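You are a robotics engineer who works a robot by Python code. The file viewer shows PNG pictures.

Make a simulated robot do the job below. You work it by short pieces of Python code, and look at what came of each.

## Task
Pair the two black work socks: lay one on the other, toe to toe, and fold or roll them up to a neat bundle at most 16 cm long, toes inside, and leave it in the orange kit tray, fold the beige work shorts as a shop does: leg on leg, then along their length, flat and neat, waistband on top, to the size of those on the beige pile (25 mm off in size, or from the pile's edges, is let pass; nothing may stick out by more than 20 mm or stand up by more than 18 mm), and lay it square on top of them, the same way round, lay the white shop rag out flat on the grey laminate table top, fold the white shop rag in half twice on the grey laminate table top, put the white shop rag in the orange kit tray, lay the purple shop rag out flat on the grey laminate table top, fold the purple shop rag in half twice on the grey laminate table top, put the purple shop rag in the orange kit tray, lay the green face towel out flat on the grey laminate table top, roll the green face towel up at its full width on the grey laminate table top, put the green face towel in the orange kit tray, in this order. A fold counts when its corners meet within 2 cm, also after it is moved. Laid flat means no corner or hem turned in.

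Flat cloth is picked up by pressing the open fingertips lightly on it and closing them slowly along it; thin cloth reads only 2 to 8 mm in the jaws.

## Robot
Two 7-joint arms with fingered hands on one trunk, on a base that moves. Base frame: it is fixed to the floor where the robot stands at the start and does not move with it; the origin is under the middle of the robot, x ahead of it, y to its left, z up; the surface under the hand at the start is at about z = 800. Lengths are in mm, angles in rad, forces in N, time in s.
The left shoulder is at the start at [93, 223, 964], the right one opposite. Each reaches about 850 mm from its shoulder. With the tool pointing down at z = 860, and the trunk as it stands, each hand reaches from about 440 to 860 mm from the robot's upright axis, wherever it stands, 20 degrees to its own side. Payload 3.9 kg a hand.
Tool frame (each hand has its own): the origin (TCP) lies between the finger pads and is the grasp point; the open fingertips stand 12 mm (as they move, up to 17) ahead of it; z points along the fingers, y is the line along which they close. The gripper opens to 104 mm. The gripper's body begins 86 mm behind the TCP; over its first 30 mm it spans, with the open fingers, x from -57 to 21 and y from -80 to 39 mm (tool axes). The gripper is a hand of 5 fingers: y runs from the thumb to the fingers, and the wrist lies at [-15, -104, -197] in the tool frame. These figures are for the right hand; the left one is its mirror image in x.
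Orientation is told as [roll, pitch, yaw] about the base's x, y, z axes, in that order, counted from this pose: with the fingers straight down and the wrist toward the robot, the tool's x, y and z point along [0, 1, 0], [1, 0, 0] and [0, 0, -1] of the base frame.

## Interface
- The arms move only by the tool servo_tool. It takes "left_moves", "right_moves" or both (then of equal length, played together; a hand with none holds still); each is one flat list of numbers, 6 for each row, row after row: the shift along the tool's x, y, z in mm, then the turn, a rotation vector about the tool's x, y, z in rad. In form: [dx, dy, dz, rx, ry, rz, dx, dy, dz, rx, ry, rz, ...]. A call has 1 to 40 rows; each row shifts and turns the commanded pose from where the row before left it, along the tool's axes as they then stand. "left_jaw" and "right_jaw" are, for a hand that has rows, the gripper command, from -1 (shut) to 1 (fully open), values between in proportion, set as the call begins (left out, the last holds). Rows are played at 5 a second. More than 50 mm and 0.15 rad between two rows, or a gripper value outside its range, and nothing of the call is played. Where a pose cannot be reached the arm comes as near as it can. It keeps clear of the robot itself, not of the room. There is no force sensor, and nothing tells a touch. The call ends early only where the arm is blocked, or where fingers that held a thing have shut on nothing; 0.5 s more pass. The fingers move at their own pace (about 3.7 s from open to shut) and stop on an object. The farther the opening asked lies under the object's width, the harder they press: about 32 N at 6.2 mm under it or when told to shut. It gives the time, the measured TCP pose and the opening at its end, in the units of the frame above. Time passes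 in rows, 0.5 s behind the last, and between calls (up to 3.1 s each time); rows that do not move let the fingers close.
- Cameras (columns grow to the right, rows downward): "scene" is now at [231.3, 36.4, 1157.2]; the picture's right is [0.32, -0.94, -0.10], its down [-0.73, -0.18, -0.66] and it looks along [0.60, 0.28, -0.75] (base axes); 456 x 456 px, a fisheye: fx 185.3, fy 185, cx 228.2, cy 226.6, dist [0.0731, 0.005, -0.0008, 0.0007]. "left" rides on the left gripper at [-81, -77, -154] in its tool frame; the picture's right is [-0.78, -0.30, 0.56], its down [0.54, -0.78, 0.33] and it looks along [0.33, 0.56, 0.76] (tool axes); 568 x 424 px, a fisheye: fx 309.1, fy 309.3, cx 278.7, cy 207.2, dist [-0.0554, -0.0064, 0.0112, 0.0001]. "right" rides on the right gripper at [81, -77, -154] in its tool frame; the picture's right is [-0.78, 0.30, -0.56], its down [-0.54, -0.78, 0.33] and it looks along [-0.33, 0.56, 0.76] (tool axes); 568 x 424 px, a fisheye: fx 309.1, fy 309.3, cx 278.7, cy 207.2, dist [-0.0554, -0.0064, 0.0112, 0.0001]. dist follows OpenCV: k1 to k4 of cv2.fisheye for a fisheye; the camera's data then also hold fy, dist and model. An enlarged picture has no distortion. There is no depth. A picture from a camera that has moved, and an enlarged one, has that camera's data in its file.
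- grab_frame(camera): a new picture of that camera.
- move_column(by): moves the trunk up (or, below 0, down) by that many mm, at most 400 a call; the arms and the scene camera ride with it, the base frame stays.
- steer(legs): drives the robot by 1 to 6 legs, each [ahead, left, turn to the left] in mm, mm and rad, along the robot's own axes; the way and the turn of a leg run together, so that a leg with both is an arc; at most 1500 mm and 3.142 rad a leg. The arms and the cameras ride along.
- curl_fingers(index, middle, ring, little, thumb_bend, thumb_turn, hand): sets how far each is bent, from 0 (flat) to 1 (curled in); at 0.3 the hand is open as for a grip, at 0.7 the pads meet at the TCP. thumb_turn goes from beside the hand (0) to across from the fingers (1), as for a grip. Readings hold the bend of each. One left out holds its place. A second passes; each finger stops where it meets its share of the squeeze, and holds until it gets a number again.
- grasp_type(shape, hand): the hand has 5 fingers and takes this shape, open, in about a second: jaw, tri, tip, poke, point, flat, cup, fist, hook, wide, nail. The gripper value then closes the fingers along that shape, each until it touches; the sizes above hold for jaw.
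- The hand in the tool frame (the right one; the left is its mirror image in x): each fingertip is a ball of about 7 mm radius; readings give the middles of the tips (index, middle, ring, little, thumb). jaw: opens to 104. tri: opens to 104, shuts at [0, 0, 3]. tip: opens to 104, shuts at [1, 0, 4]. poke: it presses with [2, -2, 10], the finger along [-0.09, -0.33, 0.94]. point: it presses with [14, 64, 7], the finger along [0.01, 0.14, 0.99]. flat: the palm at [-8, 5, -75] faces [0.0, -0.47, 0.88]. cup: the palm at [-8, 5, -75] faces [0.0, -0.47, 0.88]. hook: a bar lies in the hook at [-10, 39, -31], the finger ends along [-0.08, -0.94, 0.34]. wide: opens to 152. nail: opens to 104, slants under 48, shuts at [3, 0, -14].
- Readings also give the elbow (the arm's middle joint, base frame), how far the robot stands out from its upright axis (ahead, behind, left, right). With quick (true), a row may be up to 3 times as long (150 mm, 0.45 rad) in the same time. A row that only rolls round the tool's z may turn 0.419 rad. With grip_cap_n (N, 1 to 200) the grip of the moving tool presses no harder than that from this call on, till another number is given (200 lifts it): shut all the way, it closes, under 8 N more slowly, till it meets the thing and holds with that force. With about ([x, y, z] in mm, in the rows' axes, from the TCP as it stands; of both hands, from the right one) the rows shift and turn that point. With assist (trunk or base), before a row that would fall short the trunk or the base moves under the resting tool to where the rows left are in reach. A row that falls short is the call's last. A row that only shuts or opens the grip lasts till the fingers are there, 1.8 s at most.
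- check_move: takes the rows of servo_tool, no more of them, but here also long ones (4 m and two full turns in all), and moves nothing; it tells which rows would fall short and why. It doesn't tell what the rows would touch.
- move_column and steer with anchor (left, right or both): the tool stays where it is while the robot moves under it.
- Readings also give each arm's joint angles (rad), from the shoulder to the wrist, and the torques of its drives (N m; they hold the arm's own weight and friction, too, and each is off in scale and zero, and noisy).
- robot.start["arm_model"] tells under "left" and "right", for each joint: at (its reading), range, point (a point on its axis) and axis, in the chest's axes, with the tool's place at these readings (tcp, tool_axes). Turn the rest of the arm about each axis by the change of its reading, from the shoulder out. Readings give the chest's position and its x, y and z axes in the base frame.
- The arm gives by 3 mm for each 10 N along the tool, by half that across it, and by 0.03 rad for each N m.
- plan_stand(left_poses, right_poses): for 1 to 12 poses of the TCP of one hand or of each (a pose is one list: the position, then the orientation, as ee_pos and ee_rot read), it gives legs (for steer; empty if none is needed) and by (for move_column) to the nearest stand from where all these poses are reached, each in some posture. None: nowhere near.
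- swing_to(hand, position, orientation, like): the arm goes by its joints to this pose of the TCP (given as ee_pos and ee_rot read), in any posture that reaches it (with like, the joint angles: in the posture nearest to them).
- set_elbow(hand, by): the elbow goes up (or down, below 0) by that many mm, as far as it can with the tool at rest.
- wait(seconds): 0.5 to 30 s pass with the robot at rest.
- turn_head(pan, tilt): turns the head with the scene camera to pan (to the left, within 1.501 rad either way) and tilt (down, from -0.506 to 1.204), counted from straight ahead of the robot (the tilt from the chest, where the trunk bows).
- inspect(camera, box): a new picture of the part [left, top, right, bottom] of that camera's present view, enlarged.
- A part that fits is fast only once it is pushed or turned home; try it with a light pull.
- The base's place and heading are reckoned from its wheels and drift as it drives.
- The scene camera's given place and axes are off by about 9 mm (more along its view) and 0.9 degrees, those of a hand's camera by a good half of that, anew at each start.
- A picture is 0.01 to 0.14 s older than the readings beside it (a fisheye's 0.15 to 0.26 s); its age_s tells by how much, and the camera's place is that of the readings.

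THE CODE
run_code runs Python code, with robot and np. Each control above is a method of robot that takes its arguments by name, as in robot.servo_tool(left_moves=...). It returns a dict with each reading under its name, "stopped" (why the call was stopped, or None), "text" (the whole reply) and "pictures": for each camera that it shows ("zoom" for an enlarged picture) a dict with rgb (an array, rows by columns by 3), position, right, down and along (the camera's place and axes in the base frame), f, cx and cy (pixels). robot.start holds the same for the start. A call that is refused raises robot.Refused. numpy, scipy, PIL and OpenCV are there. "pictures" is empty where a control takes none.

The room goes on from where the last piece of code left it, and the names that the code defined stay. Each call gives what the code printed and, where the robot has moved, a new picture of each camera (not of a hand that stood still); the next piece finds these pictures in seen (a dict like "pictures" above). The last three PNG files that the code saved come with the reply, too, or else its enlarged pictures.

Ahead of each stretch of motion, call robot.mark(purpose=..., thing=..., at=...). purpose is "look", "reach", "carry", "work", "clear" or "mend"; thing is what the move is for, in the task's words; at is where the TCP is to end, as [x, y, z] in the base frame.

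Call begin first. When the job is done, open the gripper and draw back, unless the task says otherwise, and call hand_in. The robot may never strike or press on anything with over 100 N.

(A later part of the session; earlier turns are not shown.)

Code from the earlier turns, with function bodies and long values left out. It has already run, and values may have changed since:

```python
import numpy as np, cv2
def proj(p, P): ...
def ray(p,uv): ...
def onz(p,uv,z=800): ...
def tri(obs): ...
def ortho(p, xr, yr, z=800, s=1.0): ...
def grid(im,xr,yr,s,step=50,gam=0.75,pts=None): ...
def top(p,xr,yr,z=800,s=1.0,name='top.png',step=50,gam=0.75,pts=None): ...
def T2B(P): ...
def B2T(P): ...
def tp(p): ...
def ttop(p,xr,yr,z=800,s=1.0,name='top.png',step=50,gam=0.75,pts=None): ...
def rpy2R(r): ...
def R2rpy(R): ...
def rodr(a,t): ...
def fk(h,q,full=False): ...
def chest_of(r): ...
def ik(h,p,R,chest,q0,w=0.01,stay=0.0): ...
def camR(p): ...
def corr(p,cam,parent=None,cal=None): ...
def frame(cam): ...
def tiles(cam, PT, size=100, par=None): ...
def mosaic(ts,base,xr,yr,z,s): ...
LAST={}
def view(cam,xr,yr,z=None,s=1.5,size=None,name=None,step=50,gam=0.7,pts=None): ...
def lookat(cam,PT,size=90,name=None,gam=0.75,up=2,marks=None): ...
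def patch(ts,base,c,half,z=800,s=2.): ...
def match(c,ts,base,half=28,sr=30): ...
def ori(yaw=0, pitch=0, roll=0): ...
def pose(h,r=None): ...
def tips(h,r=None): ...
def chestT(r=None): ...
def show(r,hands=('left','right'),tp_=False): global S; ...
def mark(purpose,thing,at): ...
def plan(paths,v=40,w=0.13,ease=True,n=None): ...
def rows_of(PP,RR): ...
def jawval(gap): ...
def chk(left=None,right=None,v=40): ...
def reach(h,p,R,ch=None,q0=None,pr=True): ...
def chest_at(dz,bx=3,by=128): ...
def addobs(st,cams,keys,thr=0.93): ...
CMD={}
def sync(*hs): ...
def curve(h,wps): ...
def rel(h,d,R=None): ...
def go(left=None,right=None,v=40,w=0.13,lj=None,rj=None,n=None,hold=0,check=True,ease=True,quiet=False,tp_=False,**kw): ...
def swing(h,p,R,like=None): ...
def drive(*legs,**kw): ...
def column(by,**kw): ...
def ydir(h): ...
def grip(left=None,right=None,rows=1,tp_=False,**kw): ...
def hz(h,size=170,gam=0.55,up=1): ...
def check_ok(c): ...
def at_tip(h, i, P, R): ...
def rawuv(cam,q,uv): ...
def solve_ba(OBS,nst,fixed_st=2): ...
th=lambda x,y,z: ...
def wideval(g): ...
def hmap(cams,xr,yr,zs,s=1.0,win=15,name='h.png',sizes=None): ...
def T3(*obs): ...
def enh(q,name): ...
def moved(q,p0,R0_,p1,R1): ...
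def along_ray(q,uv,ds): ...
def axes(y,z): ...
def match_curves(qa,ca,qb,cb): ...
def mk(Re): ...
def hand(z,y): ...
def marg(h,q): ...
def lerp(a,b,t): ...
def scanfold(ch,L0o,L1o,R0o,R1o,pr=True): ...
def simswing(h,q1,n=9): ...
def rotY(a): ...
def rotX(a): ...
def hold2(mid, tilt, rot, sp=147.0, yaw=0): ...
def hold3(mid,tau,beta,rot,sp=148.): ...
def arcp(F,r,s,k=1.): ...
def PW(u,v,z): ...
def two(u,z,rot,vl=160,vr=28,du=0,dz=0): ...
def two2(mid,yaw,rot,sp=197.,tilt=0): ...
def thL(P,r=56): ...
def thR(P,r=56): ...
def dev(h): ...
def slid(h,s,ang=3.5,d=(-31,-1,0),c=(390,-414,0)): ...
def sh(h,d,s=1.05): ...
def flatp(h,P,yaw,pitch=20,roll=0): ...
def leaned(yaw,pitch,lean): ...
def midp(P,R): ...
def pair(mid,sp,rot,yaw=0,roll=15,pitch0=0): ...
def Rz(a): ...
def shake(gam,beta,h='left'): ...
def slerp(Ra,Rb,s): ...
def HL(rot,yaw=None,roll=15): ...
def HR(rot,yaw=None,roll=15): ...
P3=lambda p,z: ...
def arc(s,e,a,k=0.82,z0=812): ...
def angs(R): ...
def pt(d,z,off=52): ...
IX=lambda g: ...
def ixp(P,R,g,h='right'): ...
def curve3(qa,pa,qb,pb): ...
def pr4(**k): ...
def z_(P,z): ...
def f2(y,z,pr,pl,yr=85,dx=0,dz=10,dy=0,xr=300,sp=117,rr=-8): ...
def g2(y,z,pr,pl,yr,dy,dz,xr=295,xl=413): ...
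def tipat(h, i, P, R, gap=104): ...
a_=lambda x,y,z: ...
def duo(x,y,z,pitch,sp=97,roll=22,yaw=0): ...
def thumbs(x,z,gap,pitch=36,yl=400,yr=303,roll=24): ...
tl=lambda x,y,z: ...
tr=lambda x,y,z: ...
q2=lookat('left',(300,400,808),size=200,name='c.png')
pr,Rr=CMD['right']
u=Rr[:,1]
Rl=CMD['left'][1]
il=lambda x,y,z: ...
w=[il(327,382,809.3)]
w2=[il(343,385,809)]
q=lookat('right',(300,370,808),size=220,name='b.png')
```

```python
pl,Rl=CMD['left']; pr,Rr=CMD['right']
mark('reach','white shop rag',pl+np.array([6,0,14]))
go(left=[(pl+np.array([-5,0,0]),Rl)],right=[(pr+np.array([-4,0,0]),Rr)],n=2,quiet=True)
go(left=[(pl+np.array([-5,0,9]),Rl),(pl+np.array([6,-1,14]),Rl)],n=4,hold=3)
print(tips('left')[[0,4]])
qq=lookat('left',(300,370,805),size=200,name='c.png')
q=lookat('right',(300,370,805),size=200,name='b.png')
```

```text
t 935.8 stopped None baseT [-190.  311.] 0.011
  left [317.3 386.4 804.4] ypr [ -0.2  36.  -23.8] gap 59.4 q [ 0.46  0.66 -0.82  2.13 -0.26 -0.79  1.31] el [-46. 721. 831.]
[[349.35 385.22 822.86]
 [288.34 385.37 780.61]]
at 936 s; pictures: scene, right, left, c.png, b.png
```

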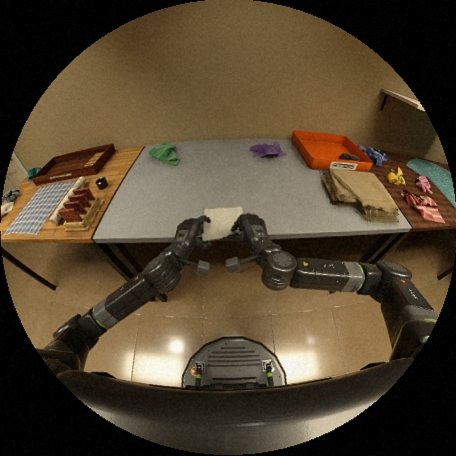

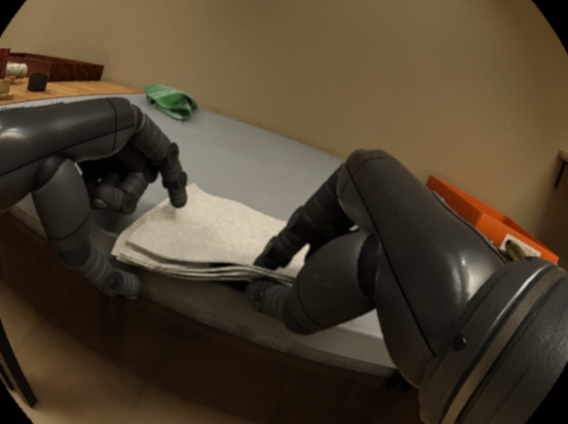

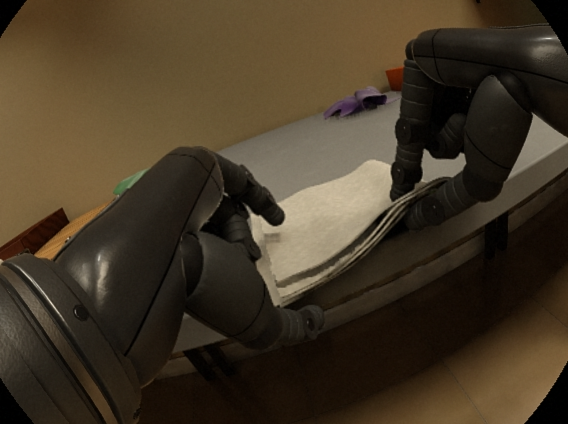

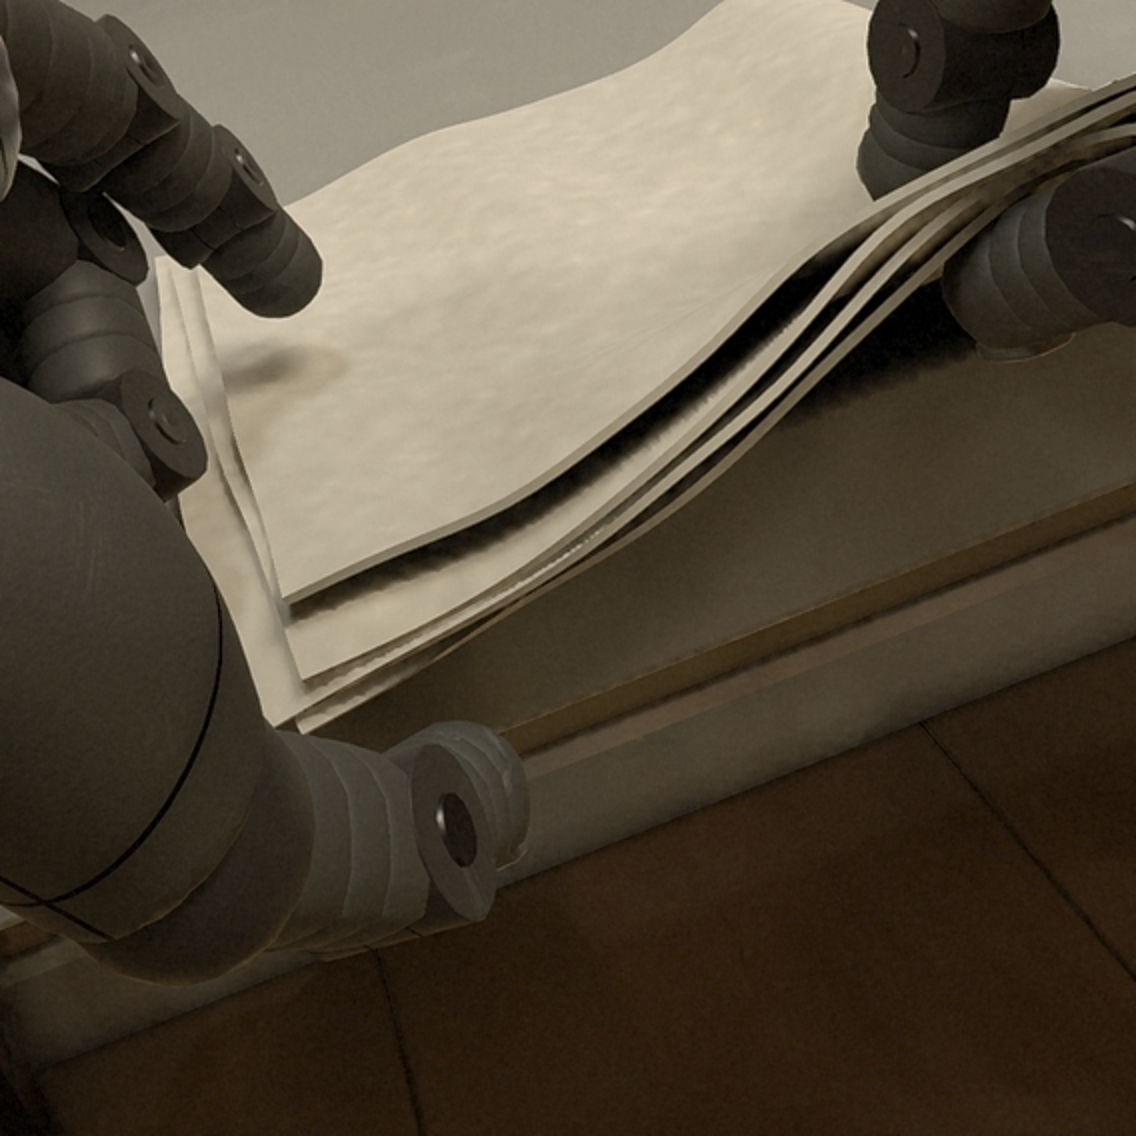

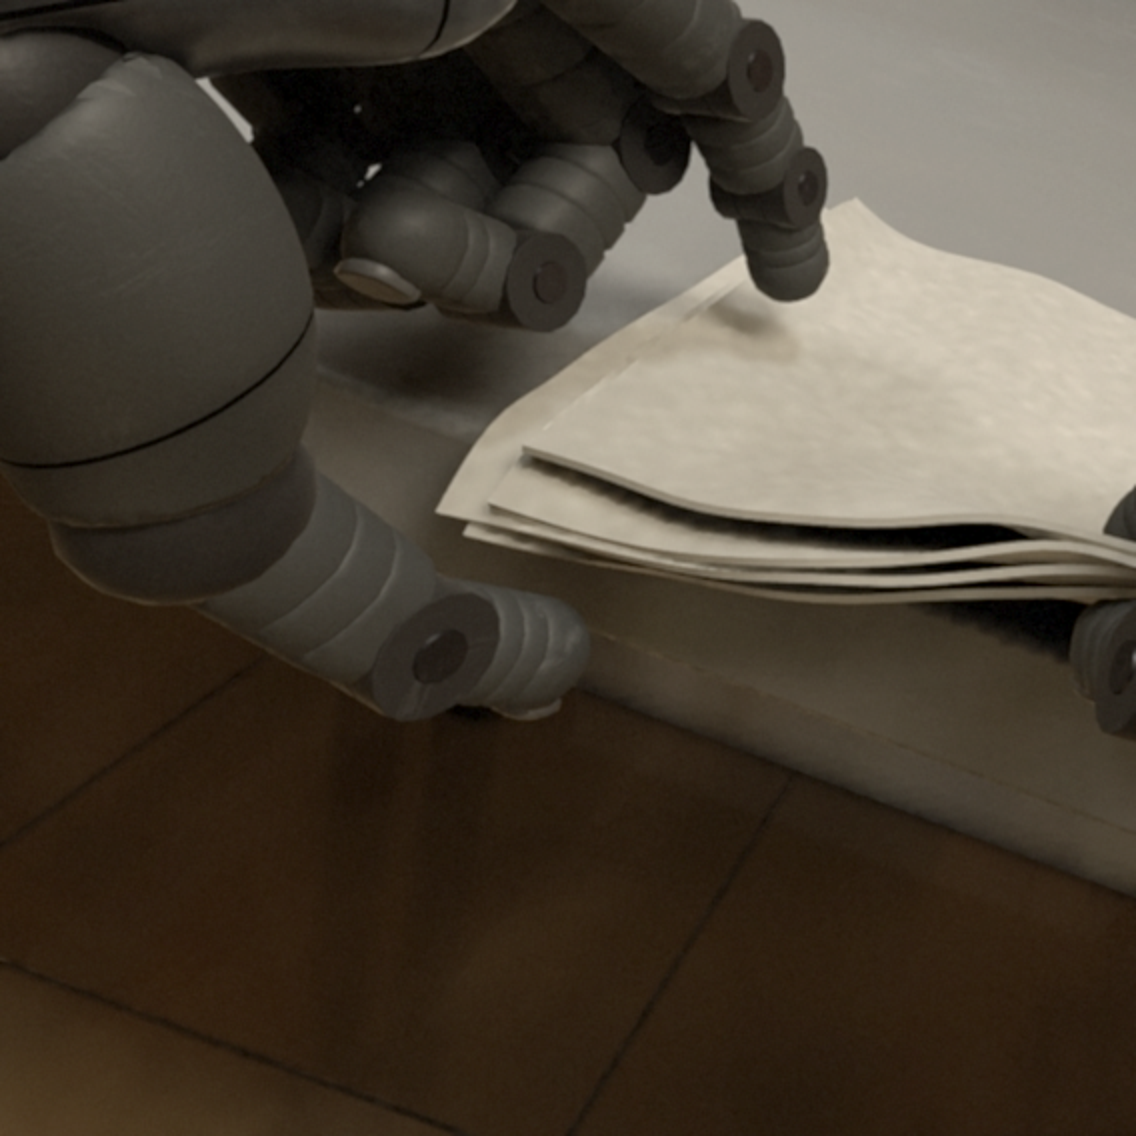

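```python
for nm,a,b in (('D',(274,727),(437,512)),('A',(302,733),(464,535)),('C',(303,679),(489,506)),('B',(283,599),(523,448))):
    print(nm,T3((qq,a),(q,b)))
print(curve3(qq,[(430,668),(560,585),(680,510)],q,[(464,535),(580,563),(700,589),(830,603),(1000,600),(1100,603)]))
print(curve3(qq,[(400,547),(500,505),(620,425)],q,[(523,448),(600,473),(690,503),(800,518),(950,516),(1100,535)]))
Rl=CMD['left'][1]
go(left=[tl(296,384,782),tl(296,384,795)],n=4,hold=2)
print(tips('left')[[0,4]])
qq=lookat('left',(300,370,805),size=200,name='c.png')
q=lookat('right',(300,370,805),size=200,name='b.png')
```

```text
[291.5 403.9 795.2] [1.1 1.1]
D [291.49 403.92 795.19]
[295.4 401.9 789.8] [1.2 1.2]
A [295.35 401.85 789.83]
[296.2 399.3 795.9] [1.4 1.4]
C [296.18 399.31 795.91]
[300.4 398.2 804.2] [1.3 1.3]
B [300.41 398.25 804.2 ]
(430, 668) [433.6 388.5 686.2] 0.02
(560, 585) [366.8 361.2 744.2] 0.04
(680, 510) [323.2 347.  781. ] 0.08
[[433.58 388.49 686.15]
 [366.78 361.24 744.22]
 [323.24 346.98 781.  ]]
(400, 547) [474.9 385.2 691.5] 0.01
(500, 505) [263.9 374.1 830.9] 0.01
(620, 425) [320.4 351.8 798.5] 0.03
[[474.94 385.22 691.52]
 [263.86 374.12 830.93]
 [320.43 351.79 798.51]]
t 937.1 stopped None baseT [-190.  311.] 0.011
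  left [325.5 385.7 818.3] ypr [ -0.2  36.  -23.8] gap 59.4 q [ 0.52  0.66 -0.83  2.14 -0.21 -0.82  1.3 ] el [-32. 722. 838.]
[[357.53 384.59 836.76]
 [296.51 384.74 794.51]]
at 937 s; pictures: scene, left, c.png, b.png
```

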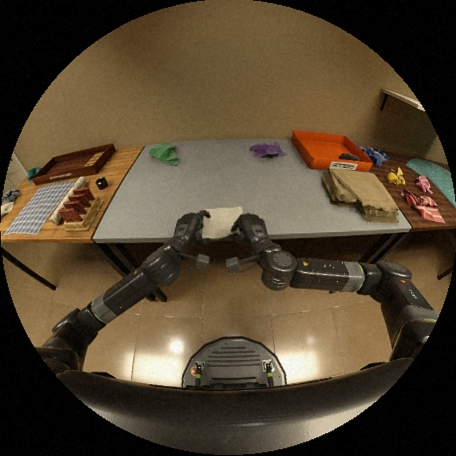

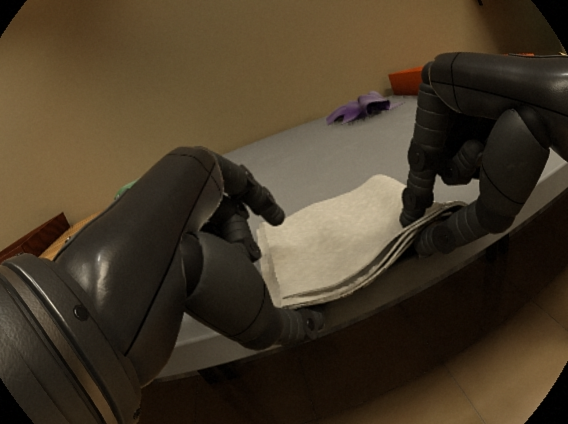

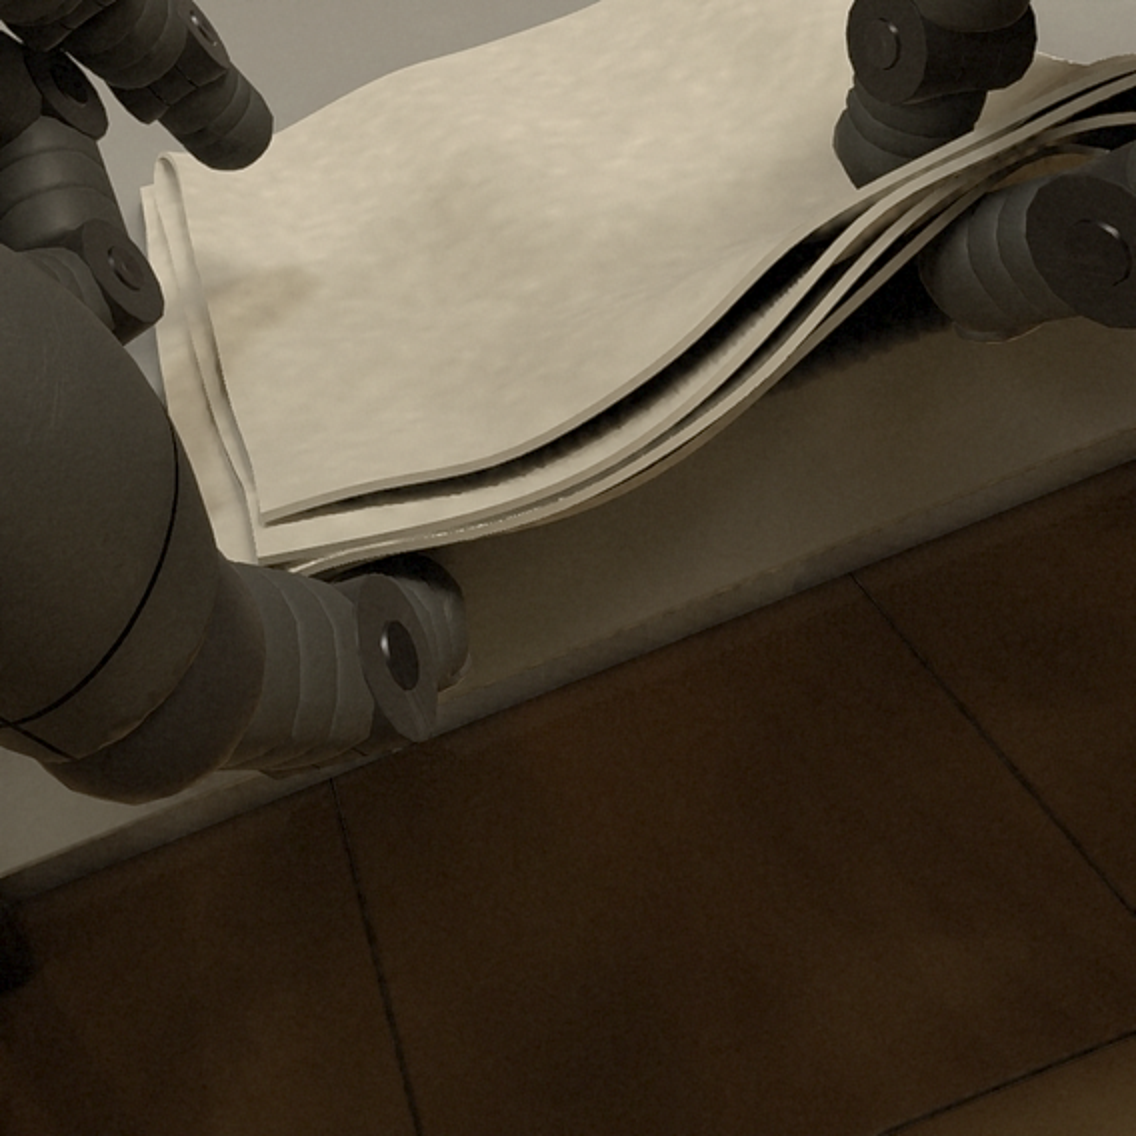

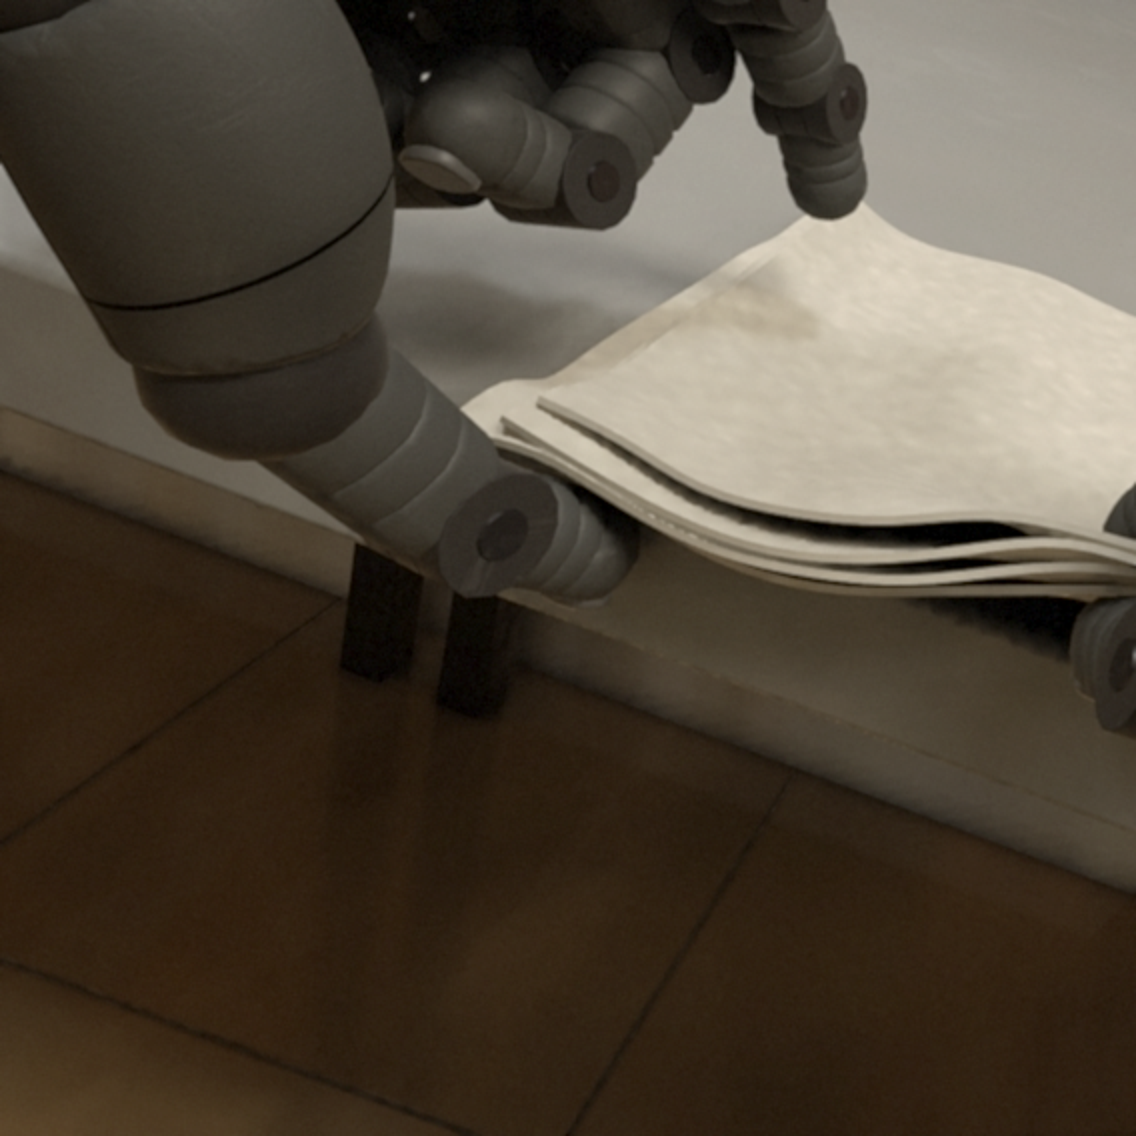

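```python
go(left=[tl(298,384,803.5)],n=3,hold=1,quiet=True)
pl,Rl=CMD['left']; u=Rl[:,1]
go(left=[(pl,Rl),(pl-2*u,Rl),(pl-7*u,Rl)],n=9,hold=5,lj=-1,grip_cap_n=9)
print(tips('left')[[0,4]],tips('right')[[0,4]])
qq=lookat('left',(305,360,812),size=220,name='c.png')
q=lookat('right',(305,370,812),size=200,name='b.png')
view('scene',(250,470),(230,470),z=805,s=3,name='a.png',step=20)
```

```text
t 944.5 stopped None baseT [-190.  311.] 0.011
  left [321.2 385.7 823.6] ypr [ -0.2  35.9 -23.9] gap 5.2 q [ 0.52  0.67 -0.83  2.16 -0.2  -0.84  1.29] el [-32. 724. 839.]
[[311.89 382.86 820.75]
 [300.78 383.44 805.4 ]] [[311.67 306.88 820.86]
 [299.76 304.79 808.85]]
at 945 s; pictures: scene, left, c.png, b.png, a.png
```

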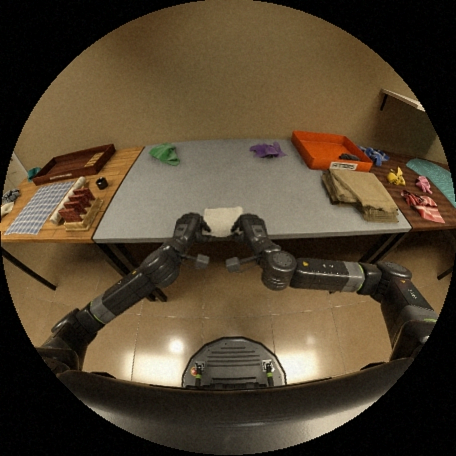

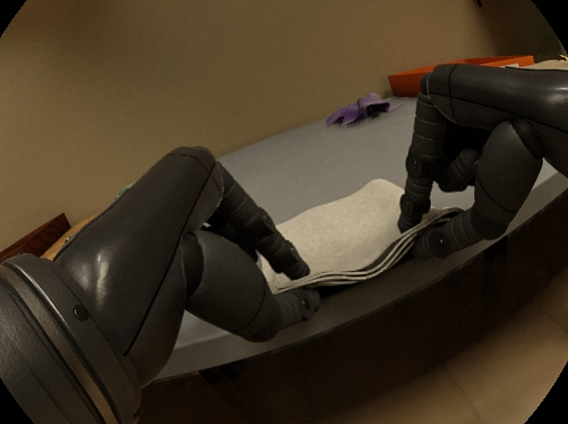

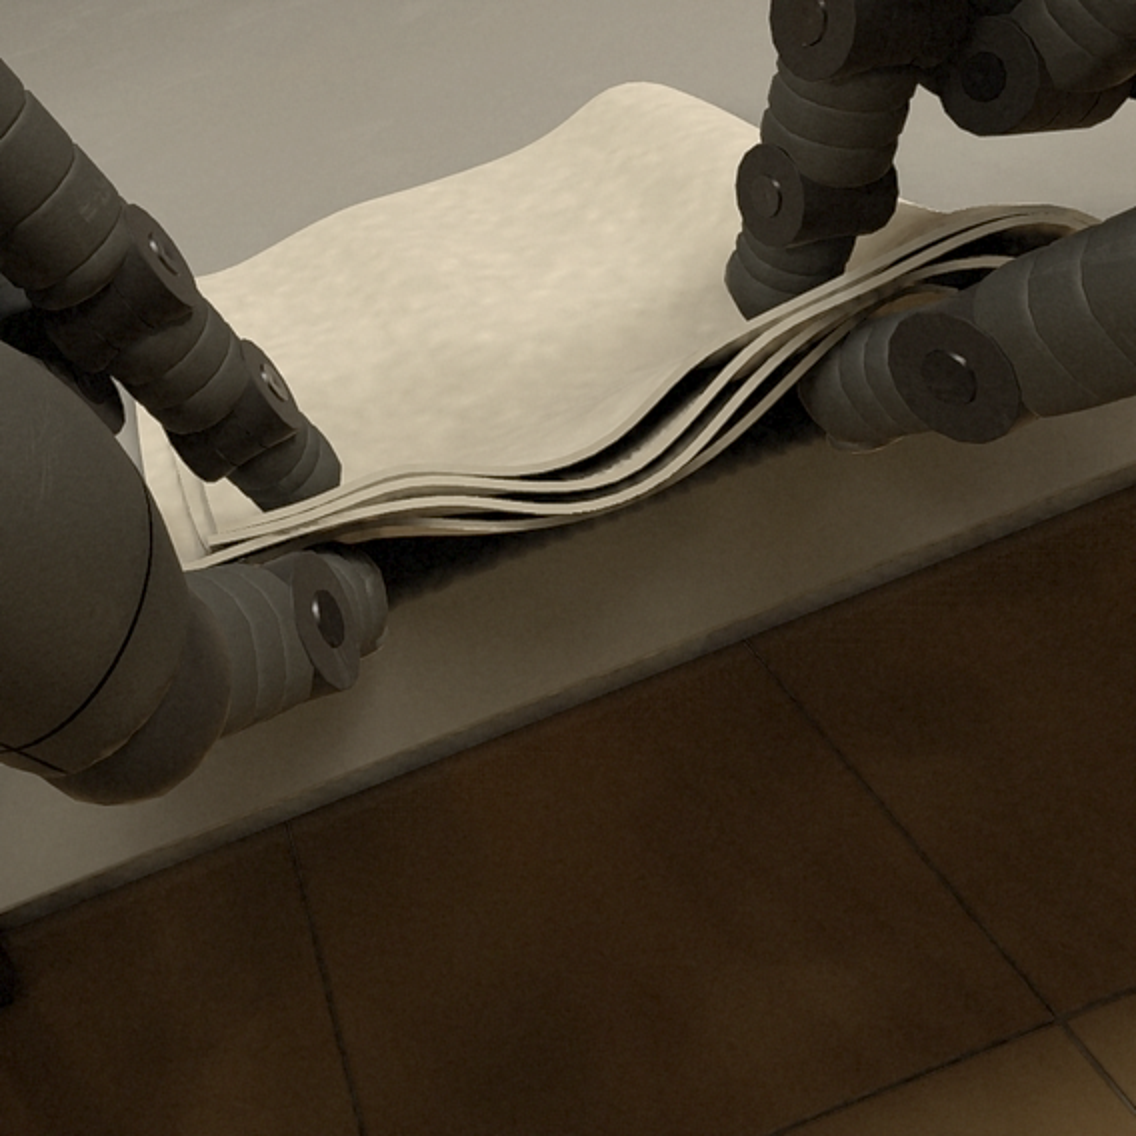

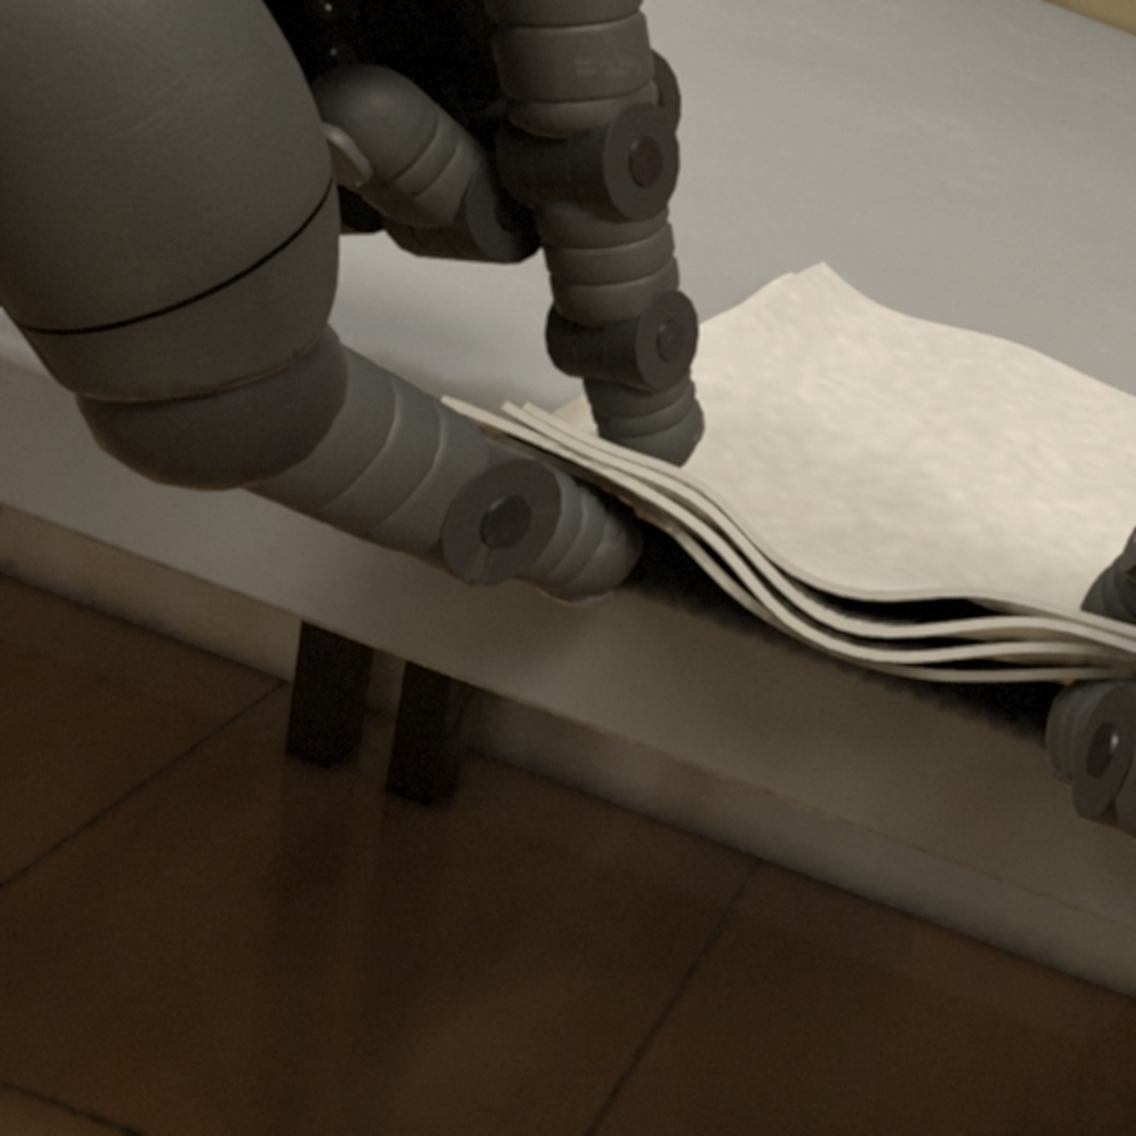

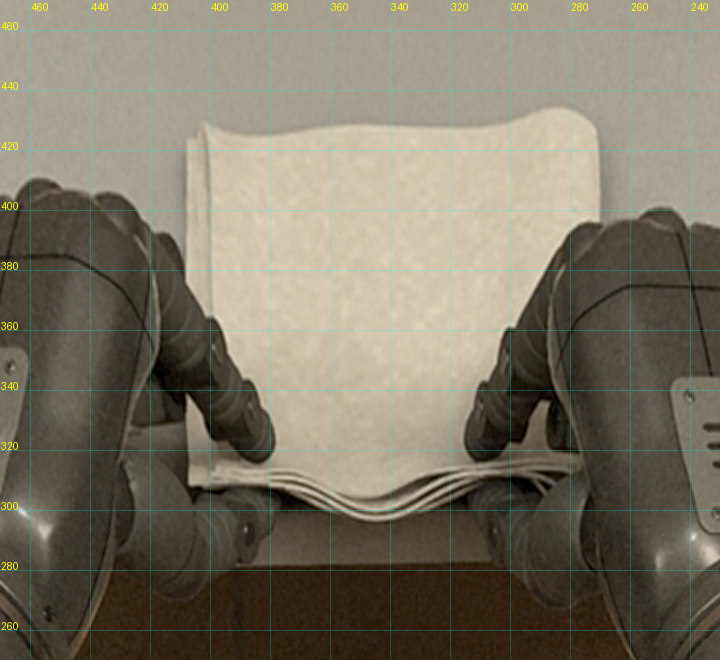

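```python
pl,Rl=CMD['left']; pr,Rr=CMD['right']
ML=tips('left')[[0,4]].mean(0); MR=tips('right')[[0,4]].mean(0)
oL=(ML-pose('left')[0])@Rl; oR=(MR-pose('right')[0])@Rr; print(oL,oR)
def duo2(x,y,z,pitch,sp=80,roll=24,dx=0):
    Rl=ori(0,pitch,-roll); Rr=ori(0,pitch,roll)
    return (np.array([x+dx,y+sp/2,z])-Rl@oL,Rl),(np.array([x-dx,y-sp/2,z])-Rr@oR,Rr)
W=[duo2(310,344.5,835,35,78.5),duo2(335,344.5,890,31,79.5),duo2(360,344.5,950,27,79.5),duo2(365,344.5,1035,25,79.5)]
mark('carry','white shop rag',W[-1][1][0])
go(left=[w[0] for w in W],right=[w[1] for w in W],n=14,hold=4)
print(tips('left')[[0,4]],tips('right')[[0,4]])
qq=lookat('left',(365,345,985),size=330,name='c.png')
q=lookat('scene',(365,345,985),size=150,name='b.png')
```

```text
[ -2.43 -18.21   0.84] [  1.09 -11.65   2.52]
t 948.2 stopped None baseT [-190.  311.] 0.011
  left [ 382.4  386.6 1041.9] ypr [ -0.   24.9 -24. ] gap 4.6 q [ 1.24  0.56 -0.72  2.03  0.63 -1.37  1.07] el [117. 698. 970.]
  right [ 375.   303.1 1041.1] ypr [ 0.1 25.  23.9] gap 0.6 q [ 1.53  0.54 -1.12  2.    0.61 -1.32  1.41] el [ 147.  -65. 1041.]
[[ 373.91  382.74 1039.99]
 [ 361.24  385.64 1028.81]] [[ 372.2   306.19 1039.25]
 [ 358.2   304.06 1029.77]]
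at 949 s; pictures: scene, right, left, c.png, b.png
```

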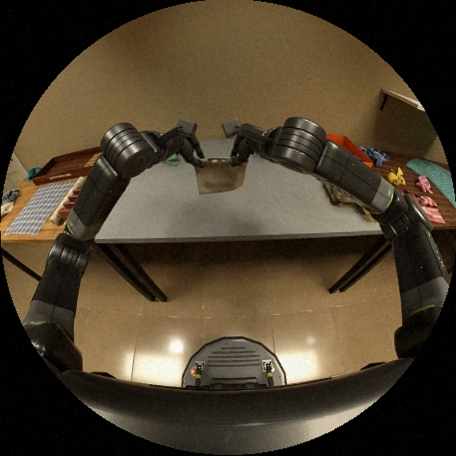

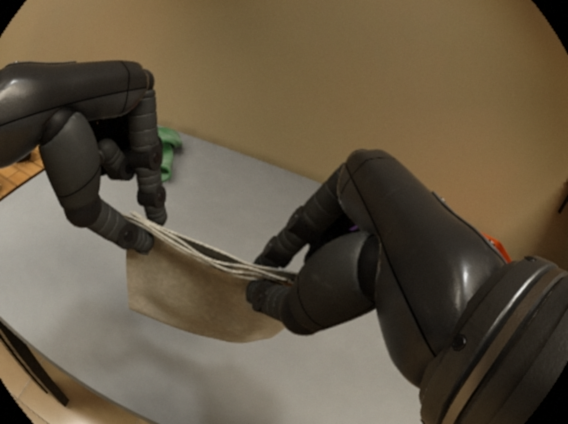

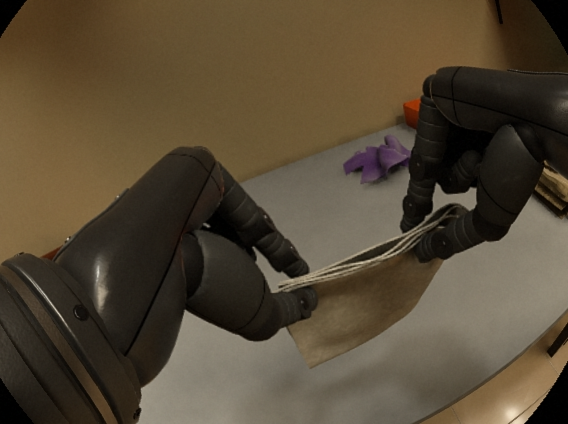

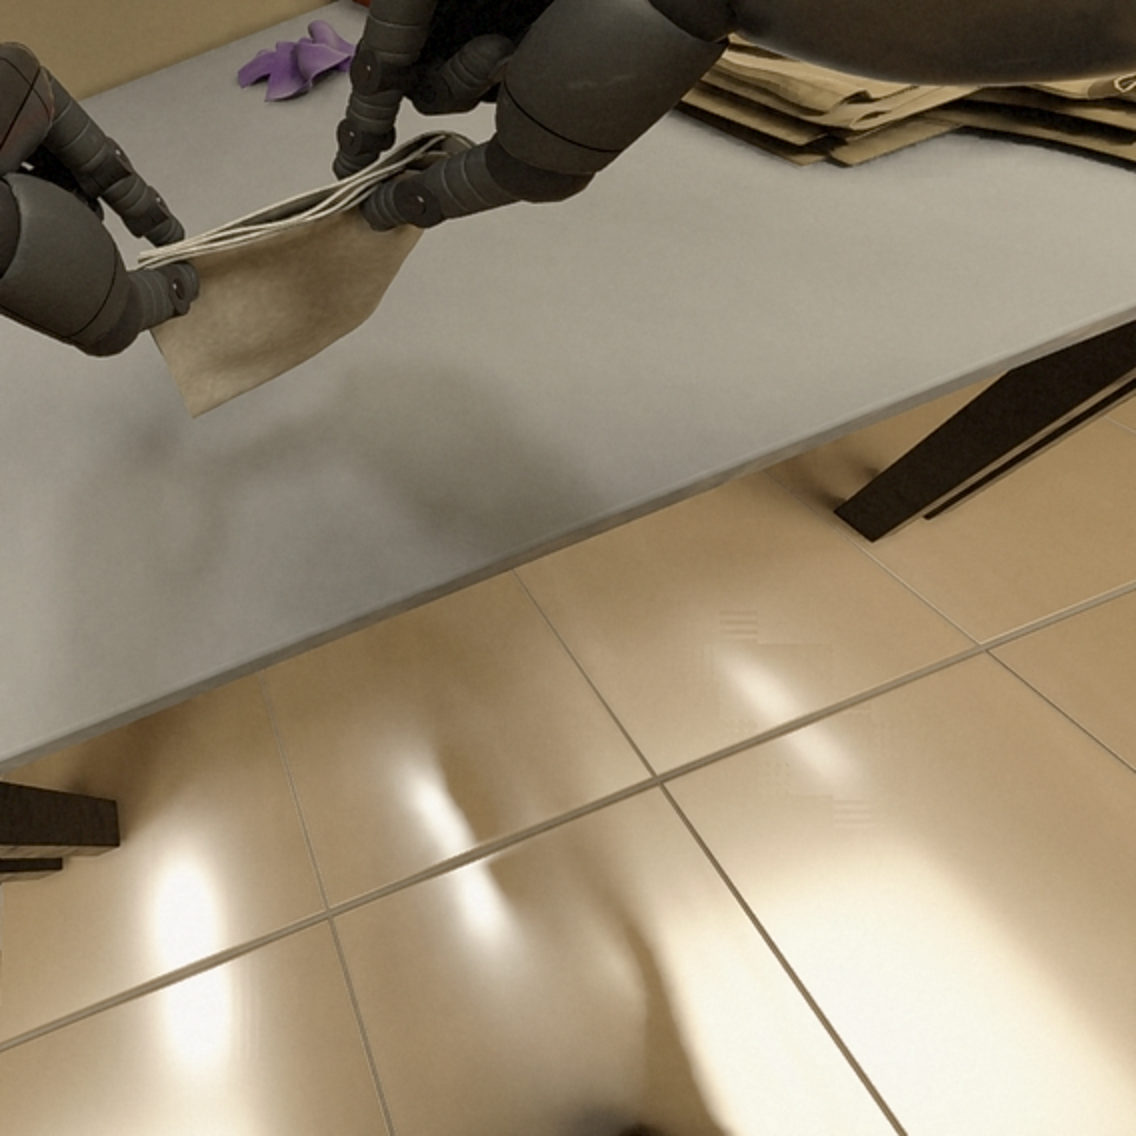

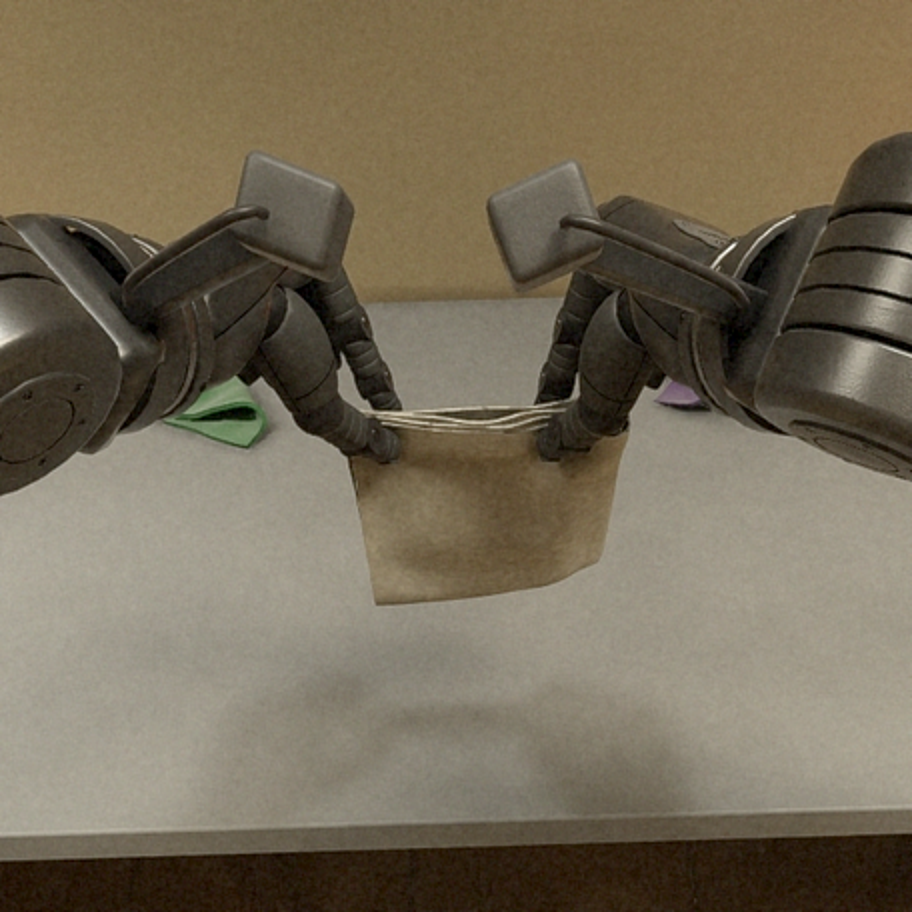

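```python
print([k for k in LAST.keys()])
print({k:LAST[k] for k in LAST if 'stand' in k or 'out' in k or 'base' in k})
view('scene',(-500,800),(-900,900),z=0,s=0.6,name='a.png',step=100)
print(onz(qq,(873,541),0),onz(qq,(835,513),0),onz(qq,(928,518),0))
```

```text
['scene', 'right', 'left']
{}
[ 329.29 -422.23    0.  ] [ 365.68 -418.79    0.  ] [ 330.84 -512.43    0.  ]
at 949 s; pictures: a.png
```

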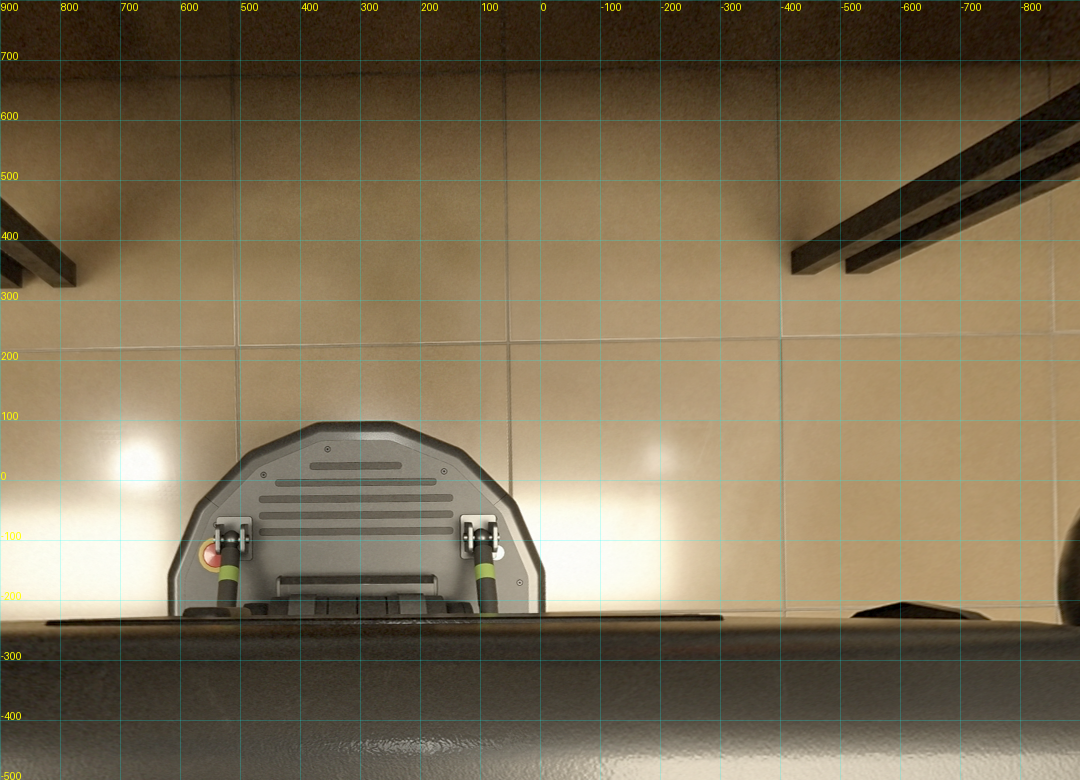

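```python
mark('carry','white shop rag',(660,-198,1041))
drive([285,-501,0])
sync()
print(tips('left')[[0,4]],tips('right')[[0,4]])
view('scene',(600,1080),(-560,0),z=872,s=1.6,name='a.png',step=50)
q=lookat('left',(850,-260,810),size=420,name='c.png')
```

```text
t 952.4 stopped None baseT [  99. -195.] 0.001
  left [ 673.5 -115.7 1041.5] ypr [ -0.1  24.9 -23.9] gap 4.7 q [ 1.24  0.56 -0.72  2.03  0.63 -1.37  1.07] el [408. 196. 970.]
  right [ 666.  -198.7 1041. ] ypr [-0.1 25.  23.9] gap 0.6 q [ 1.53  0.54 -1.12  2.    0.61 -1.32  1.41] el [ 437. -566. 1041.]
[[ 666.81 -119.43 1040.06]
 [ 652.38 -116.68 1028.41]] [[ 663.24 -195.6  1039.15]
 [ 649.23 -197.67 1029.67]]
at 953 s; pictures: scene, right, left, a.png, c.png
```

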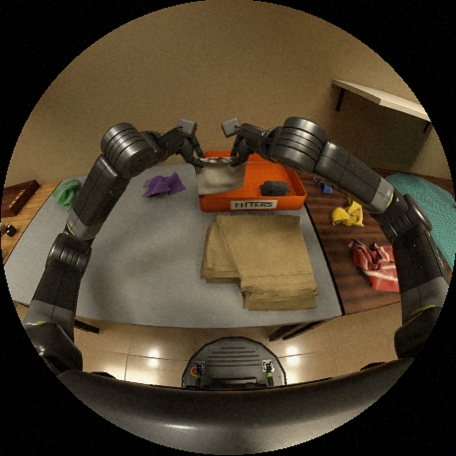

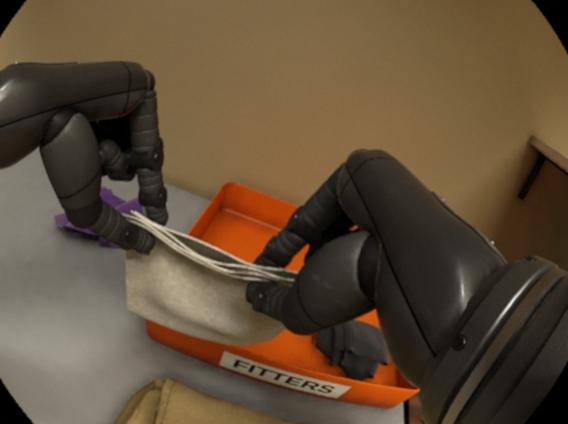

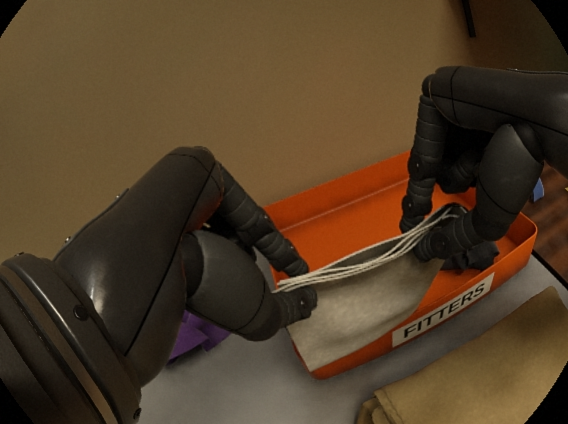

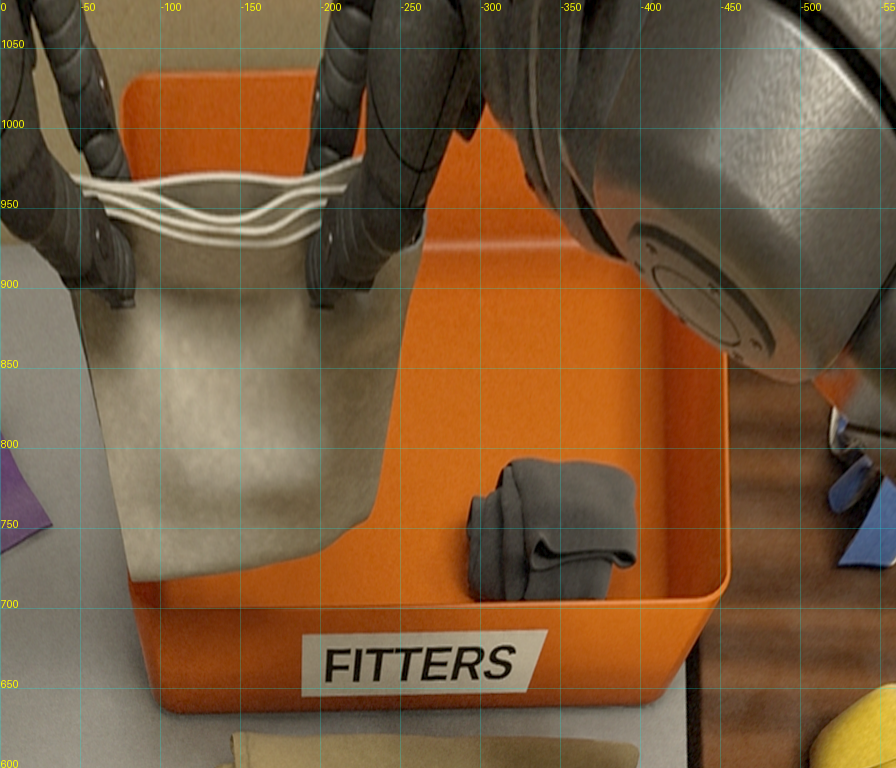

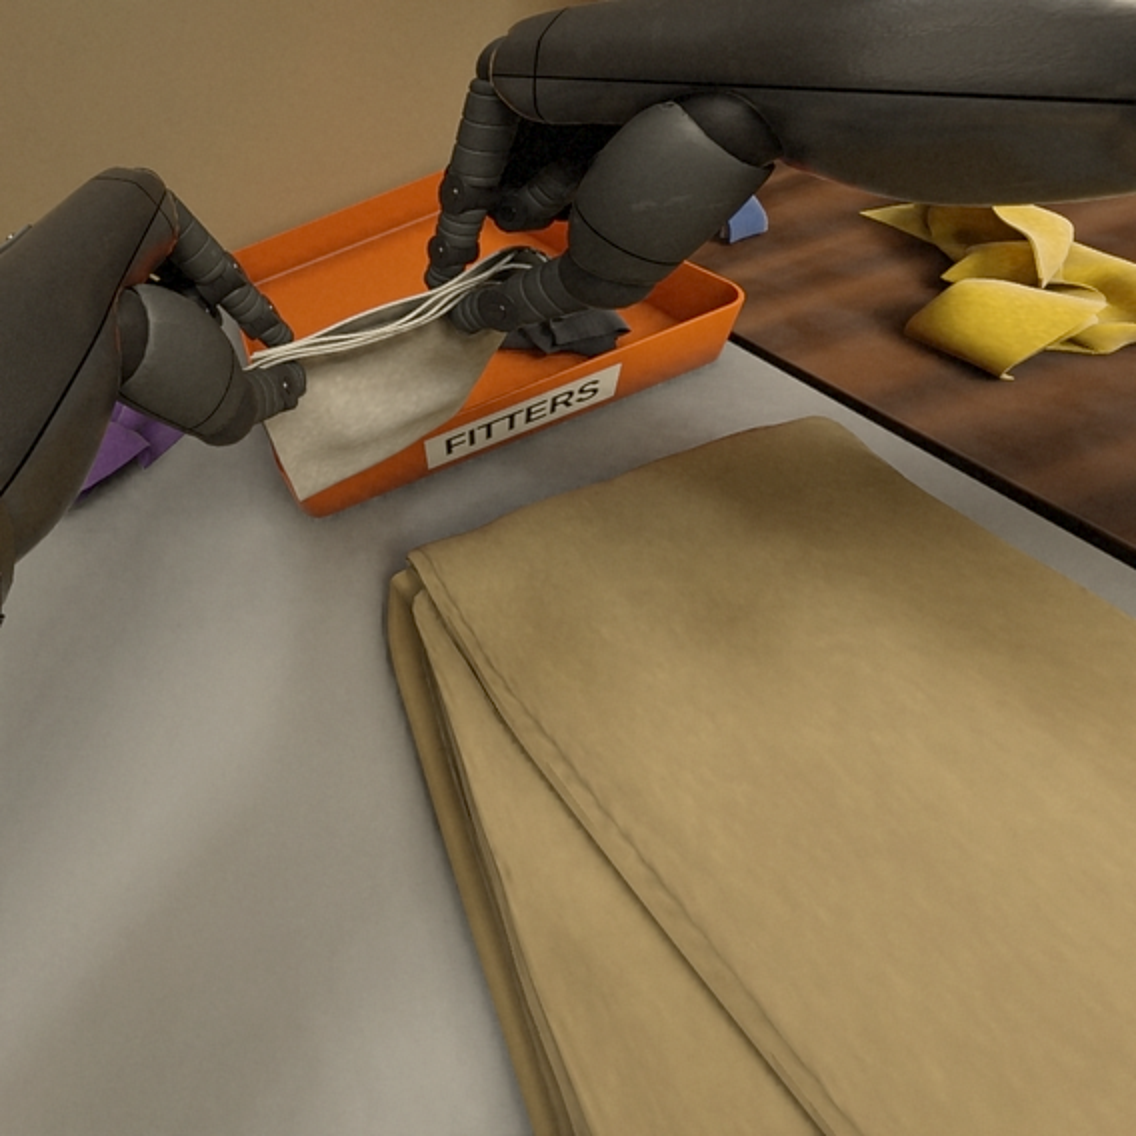

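```python
qs=lookat('scene',(800,-330,850),size=90,name='a.png')
qr=lookat('right',(780,-350,840),size=170,name='b.png')
ql=lookat('left',(780,-350,840),size=150,name='c.png')
```

```text
at 953 s; pictures: a.png, b.png, c.png
```

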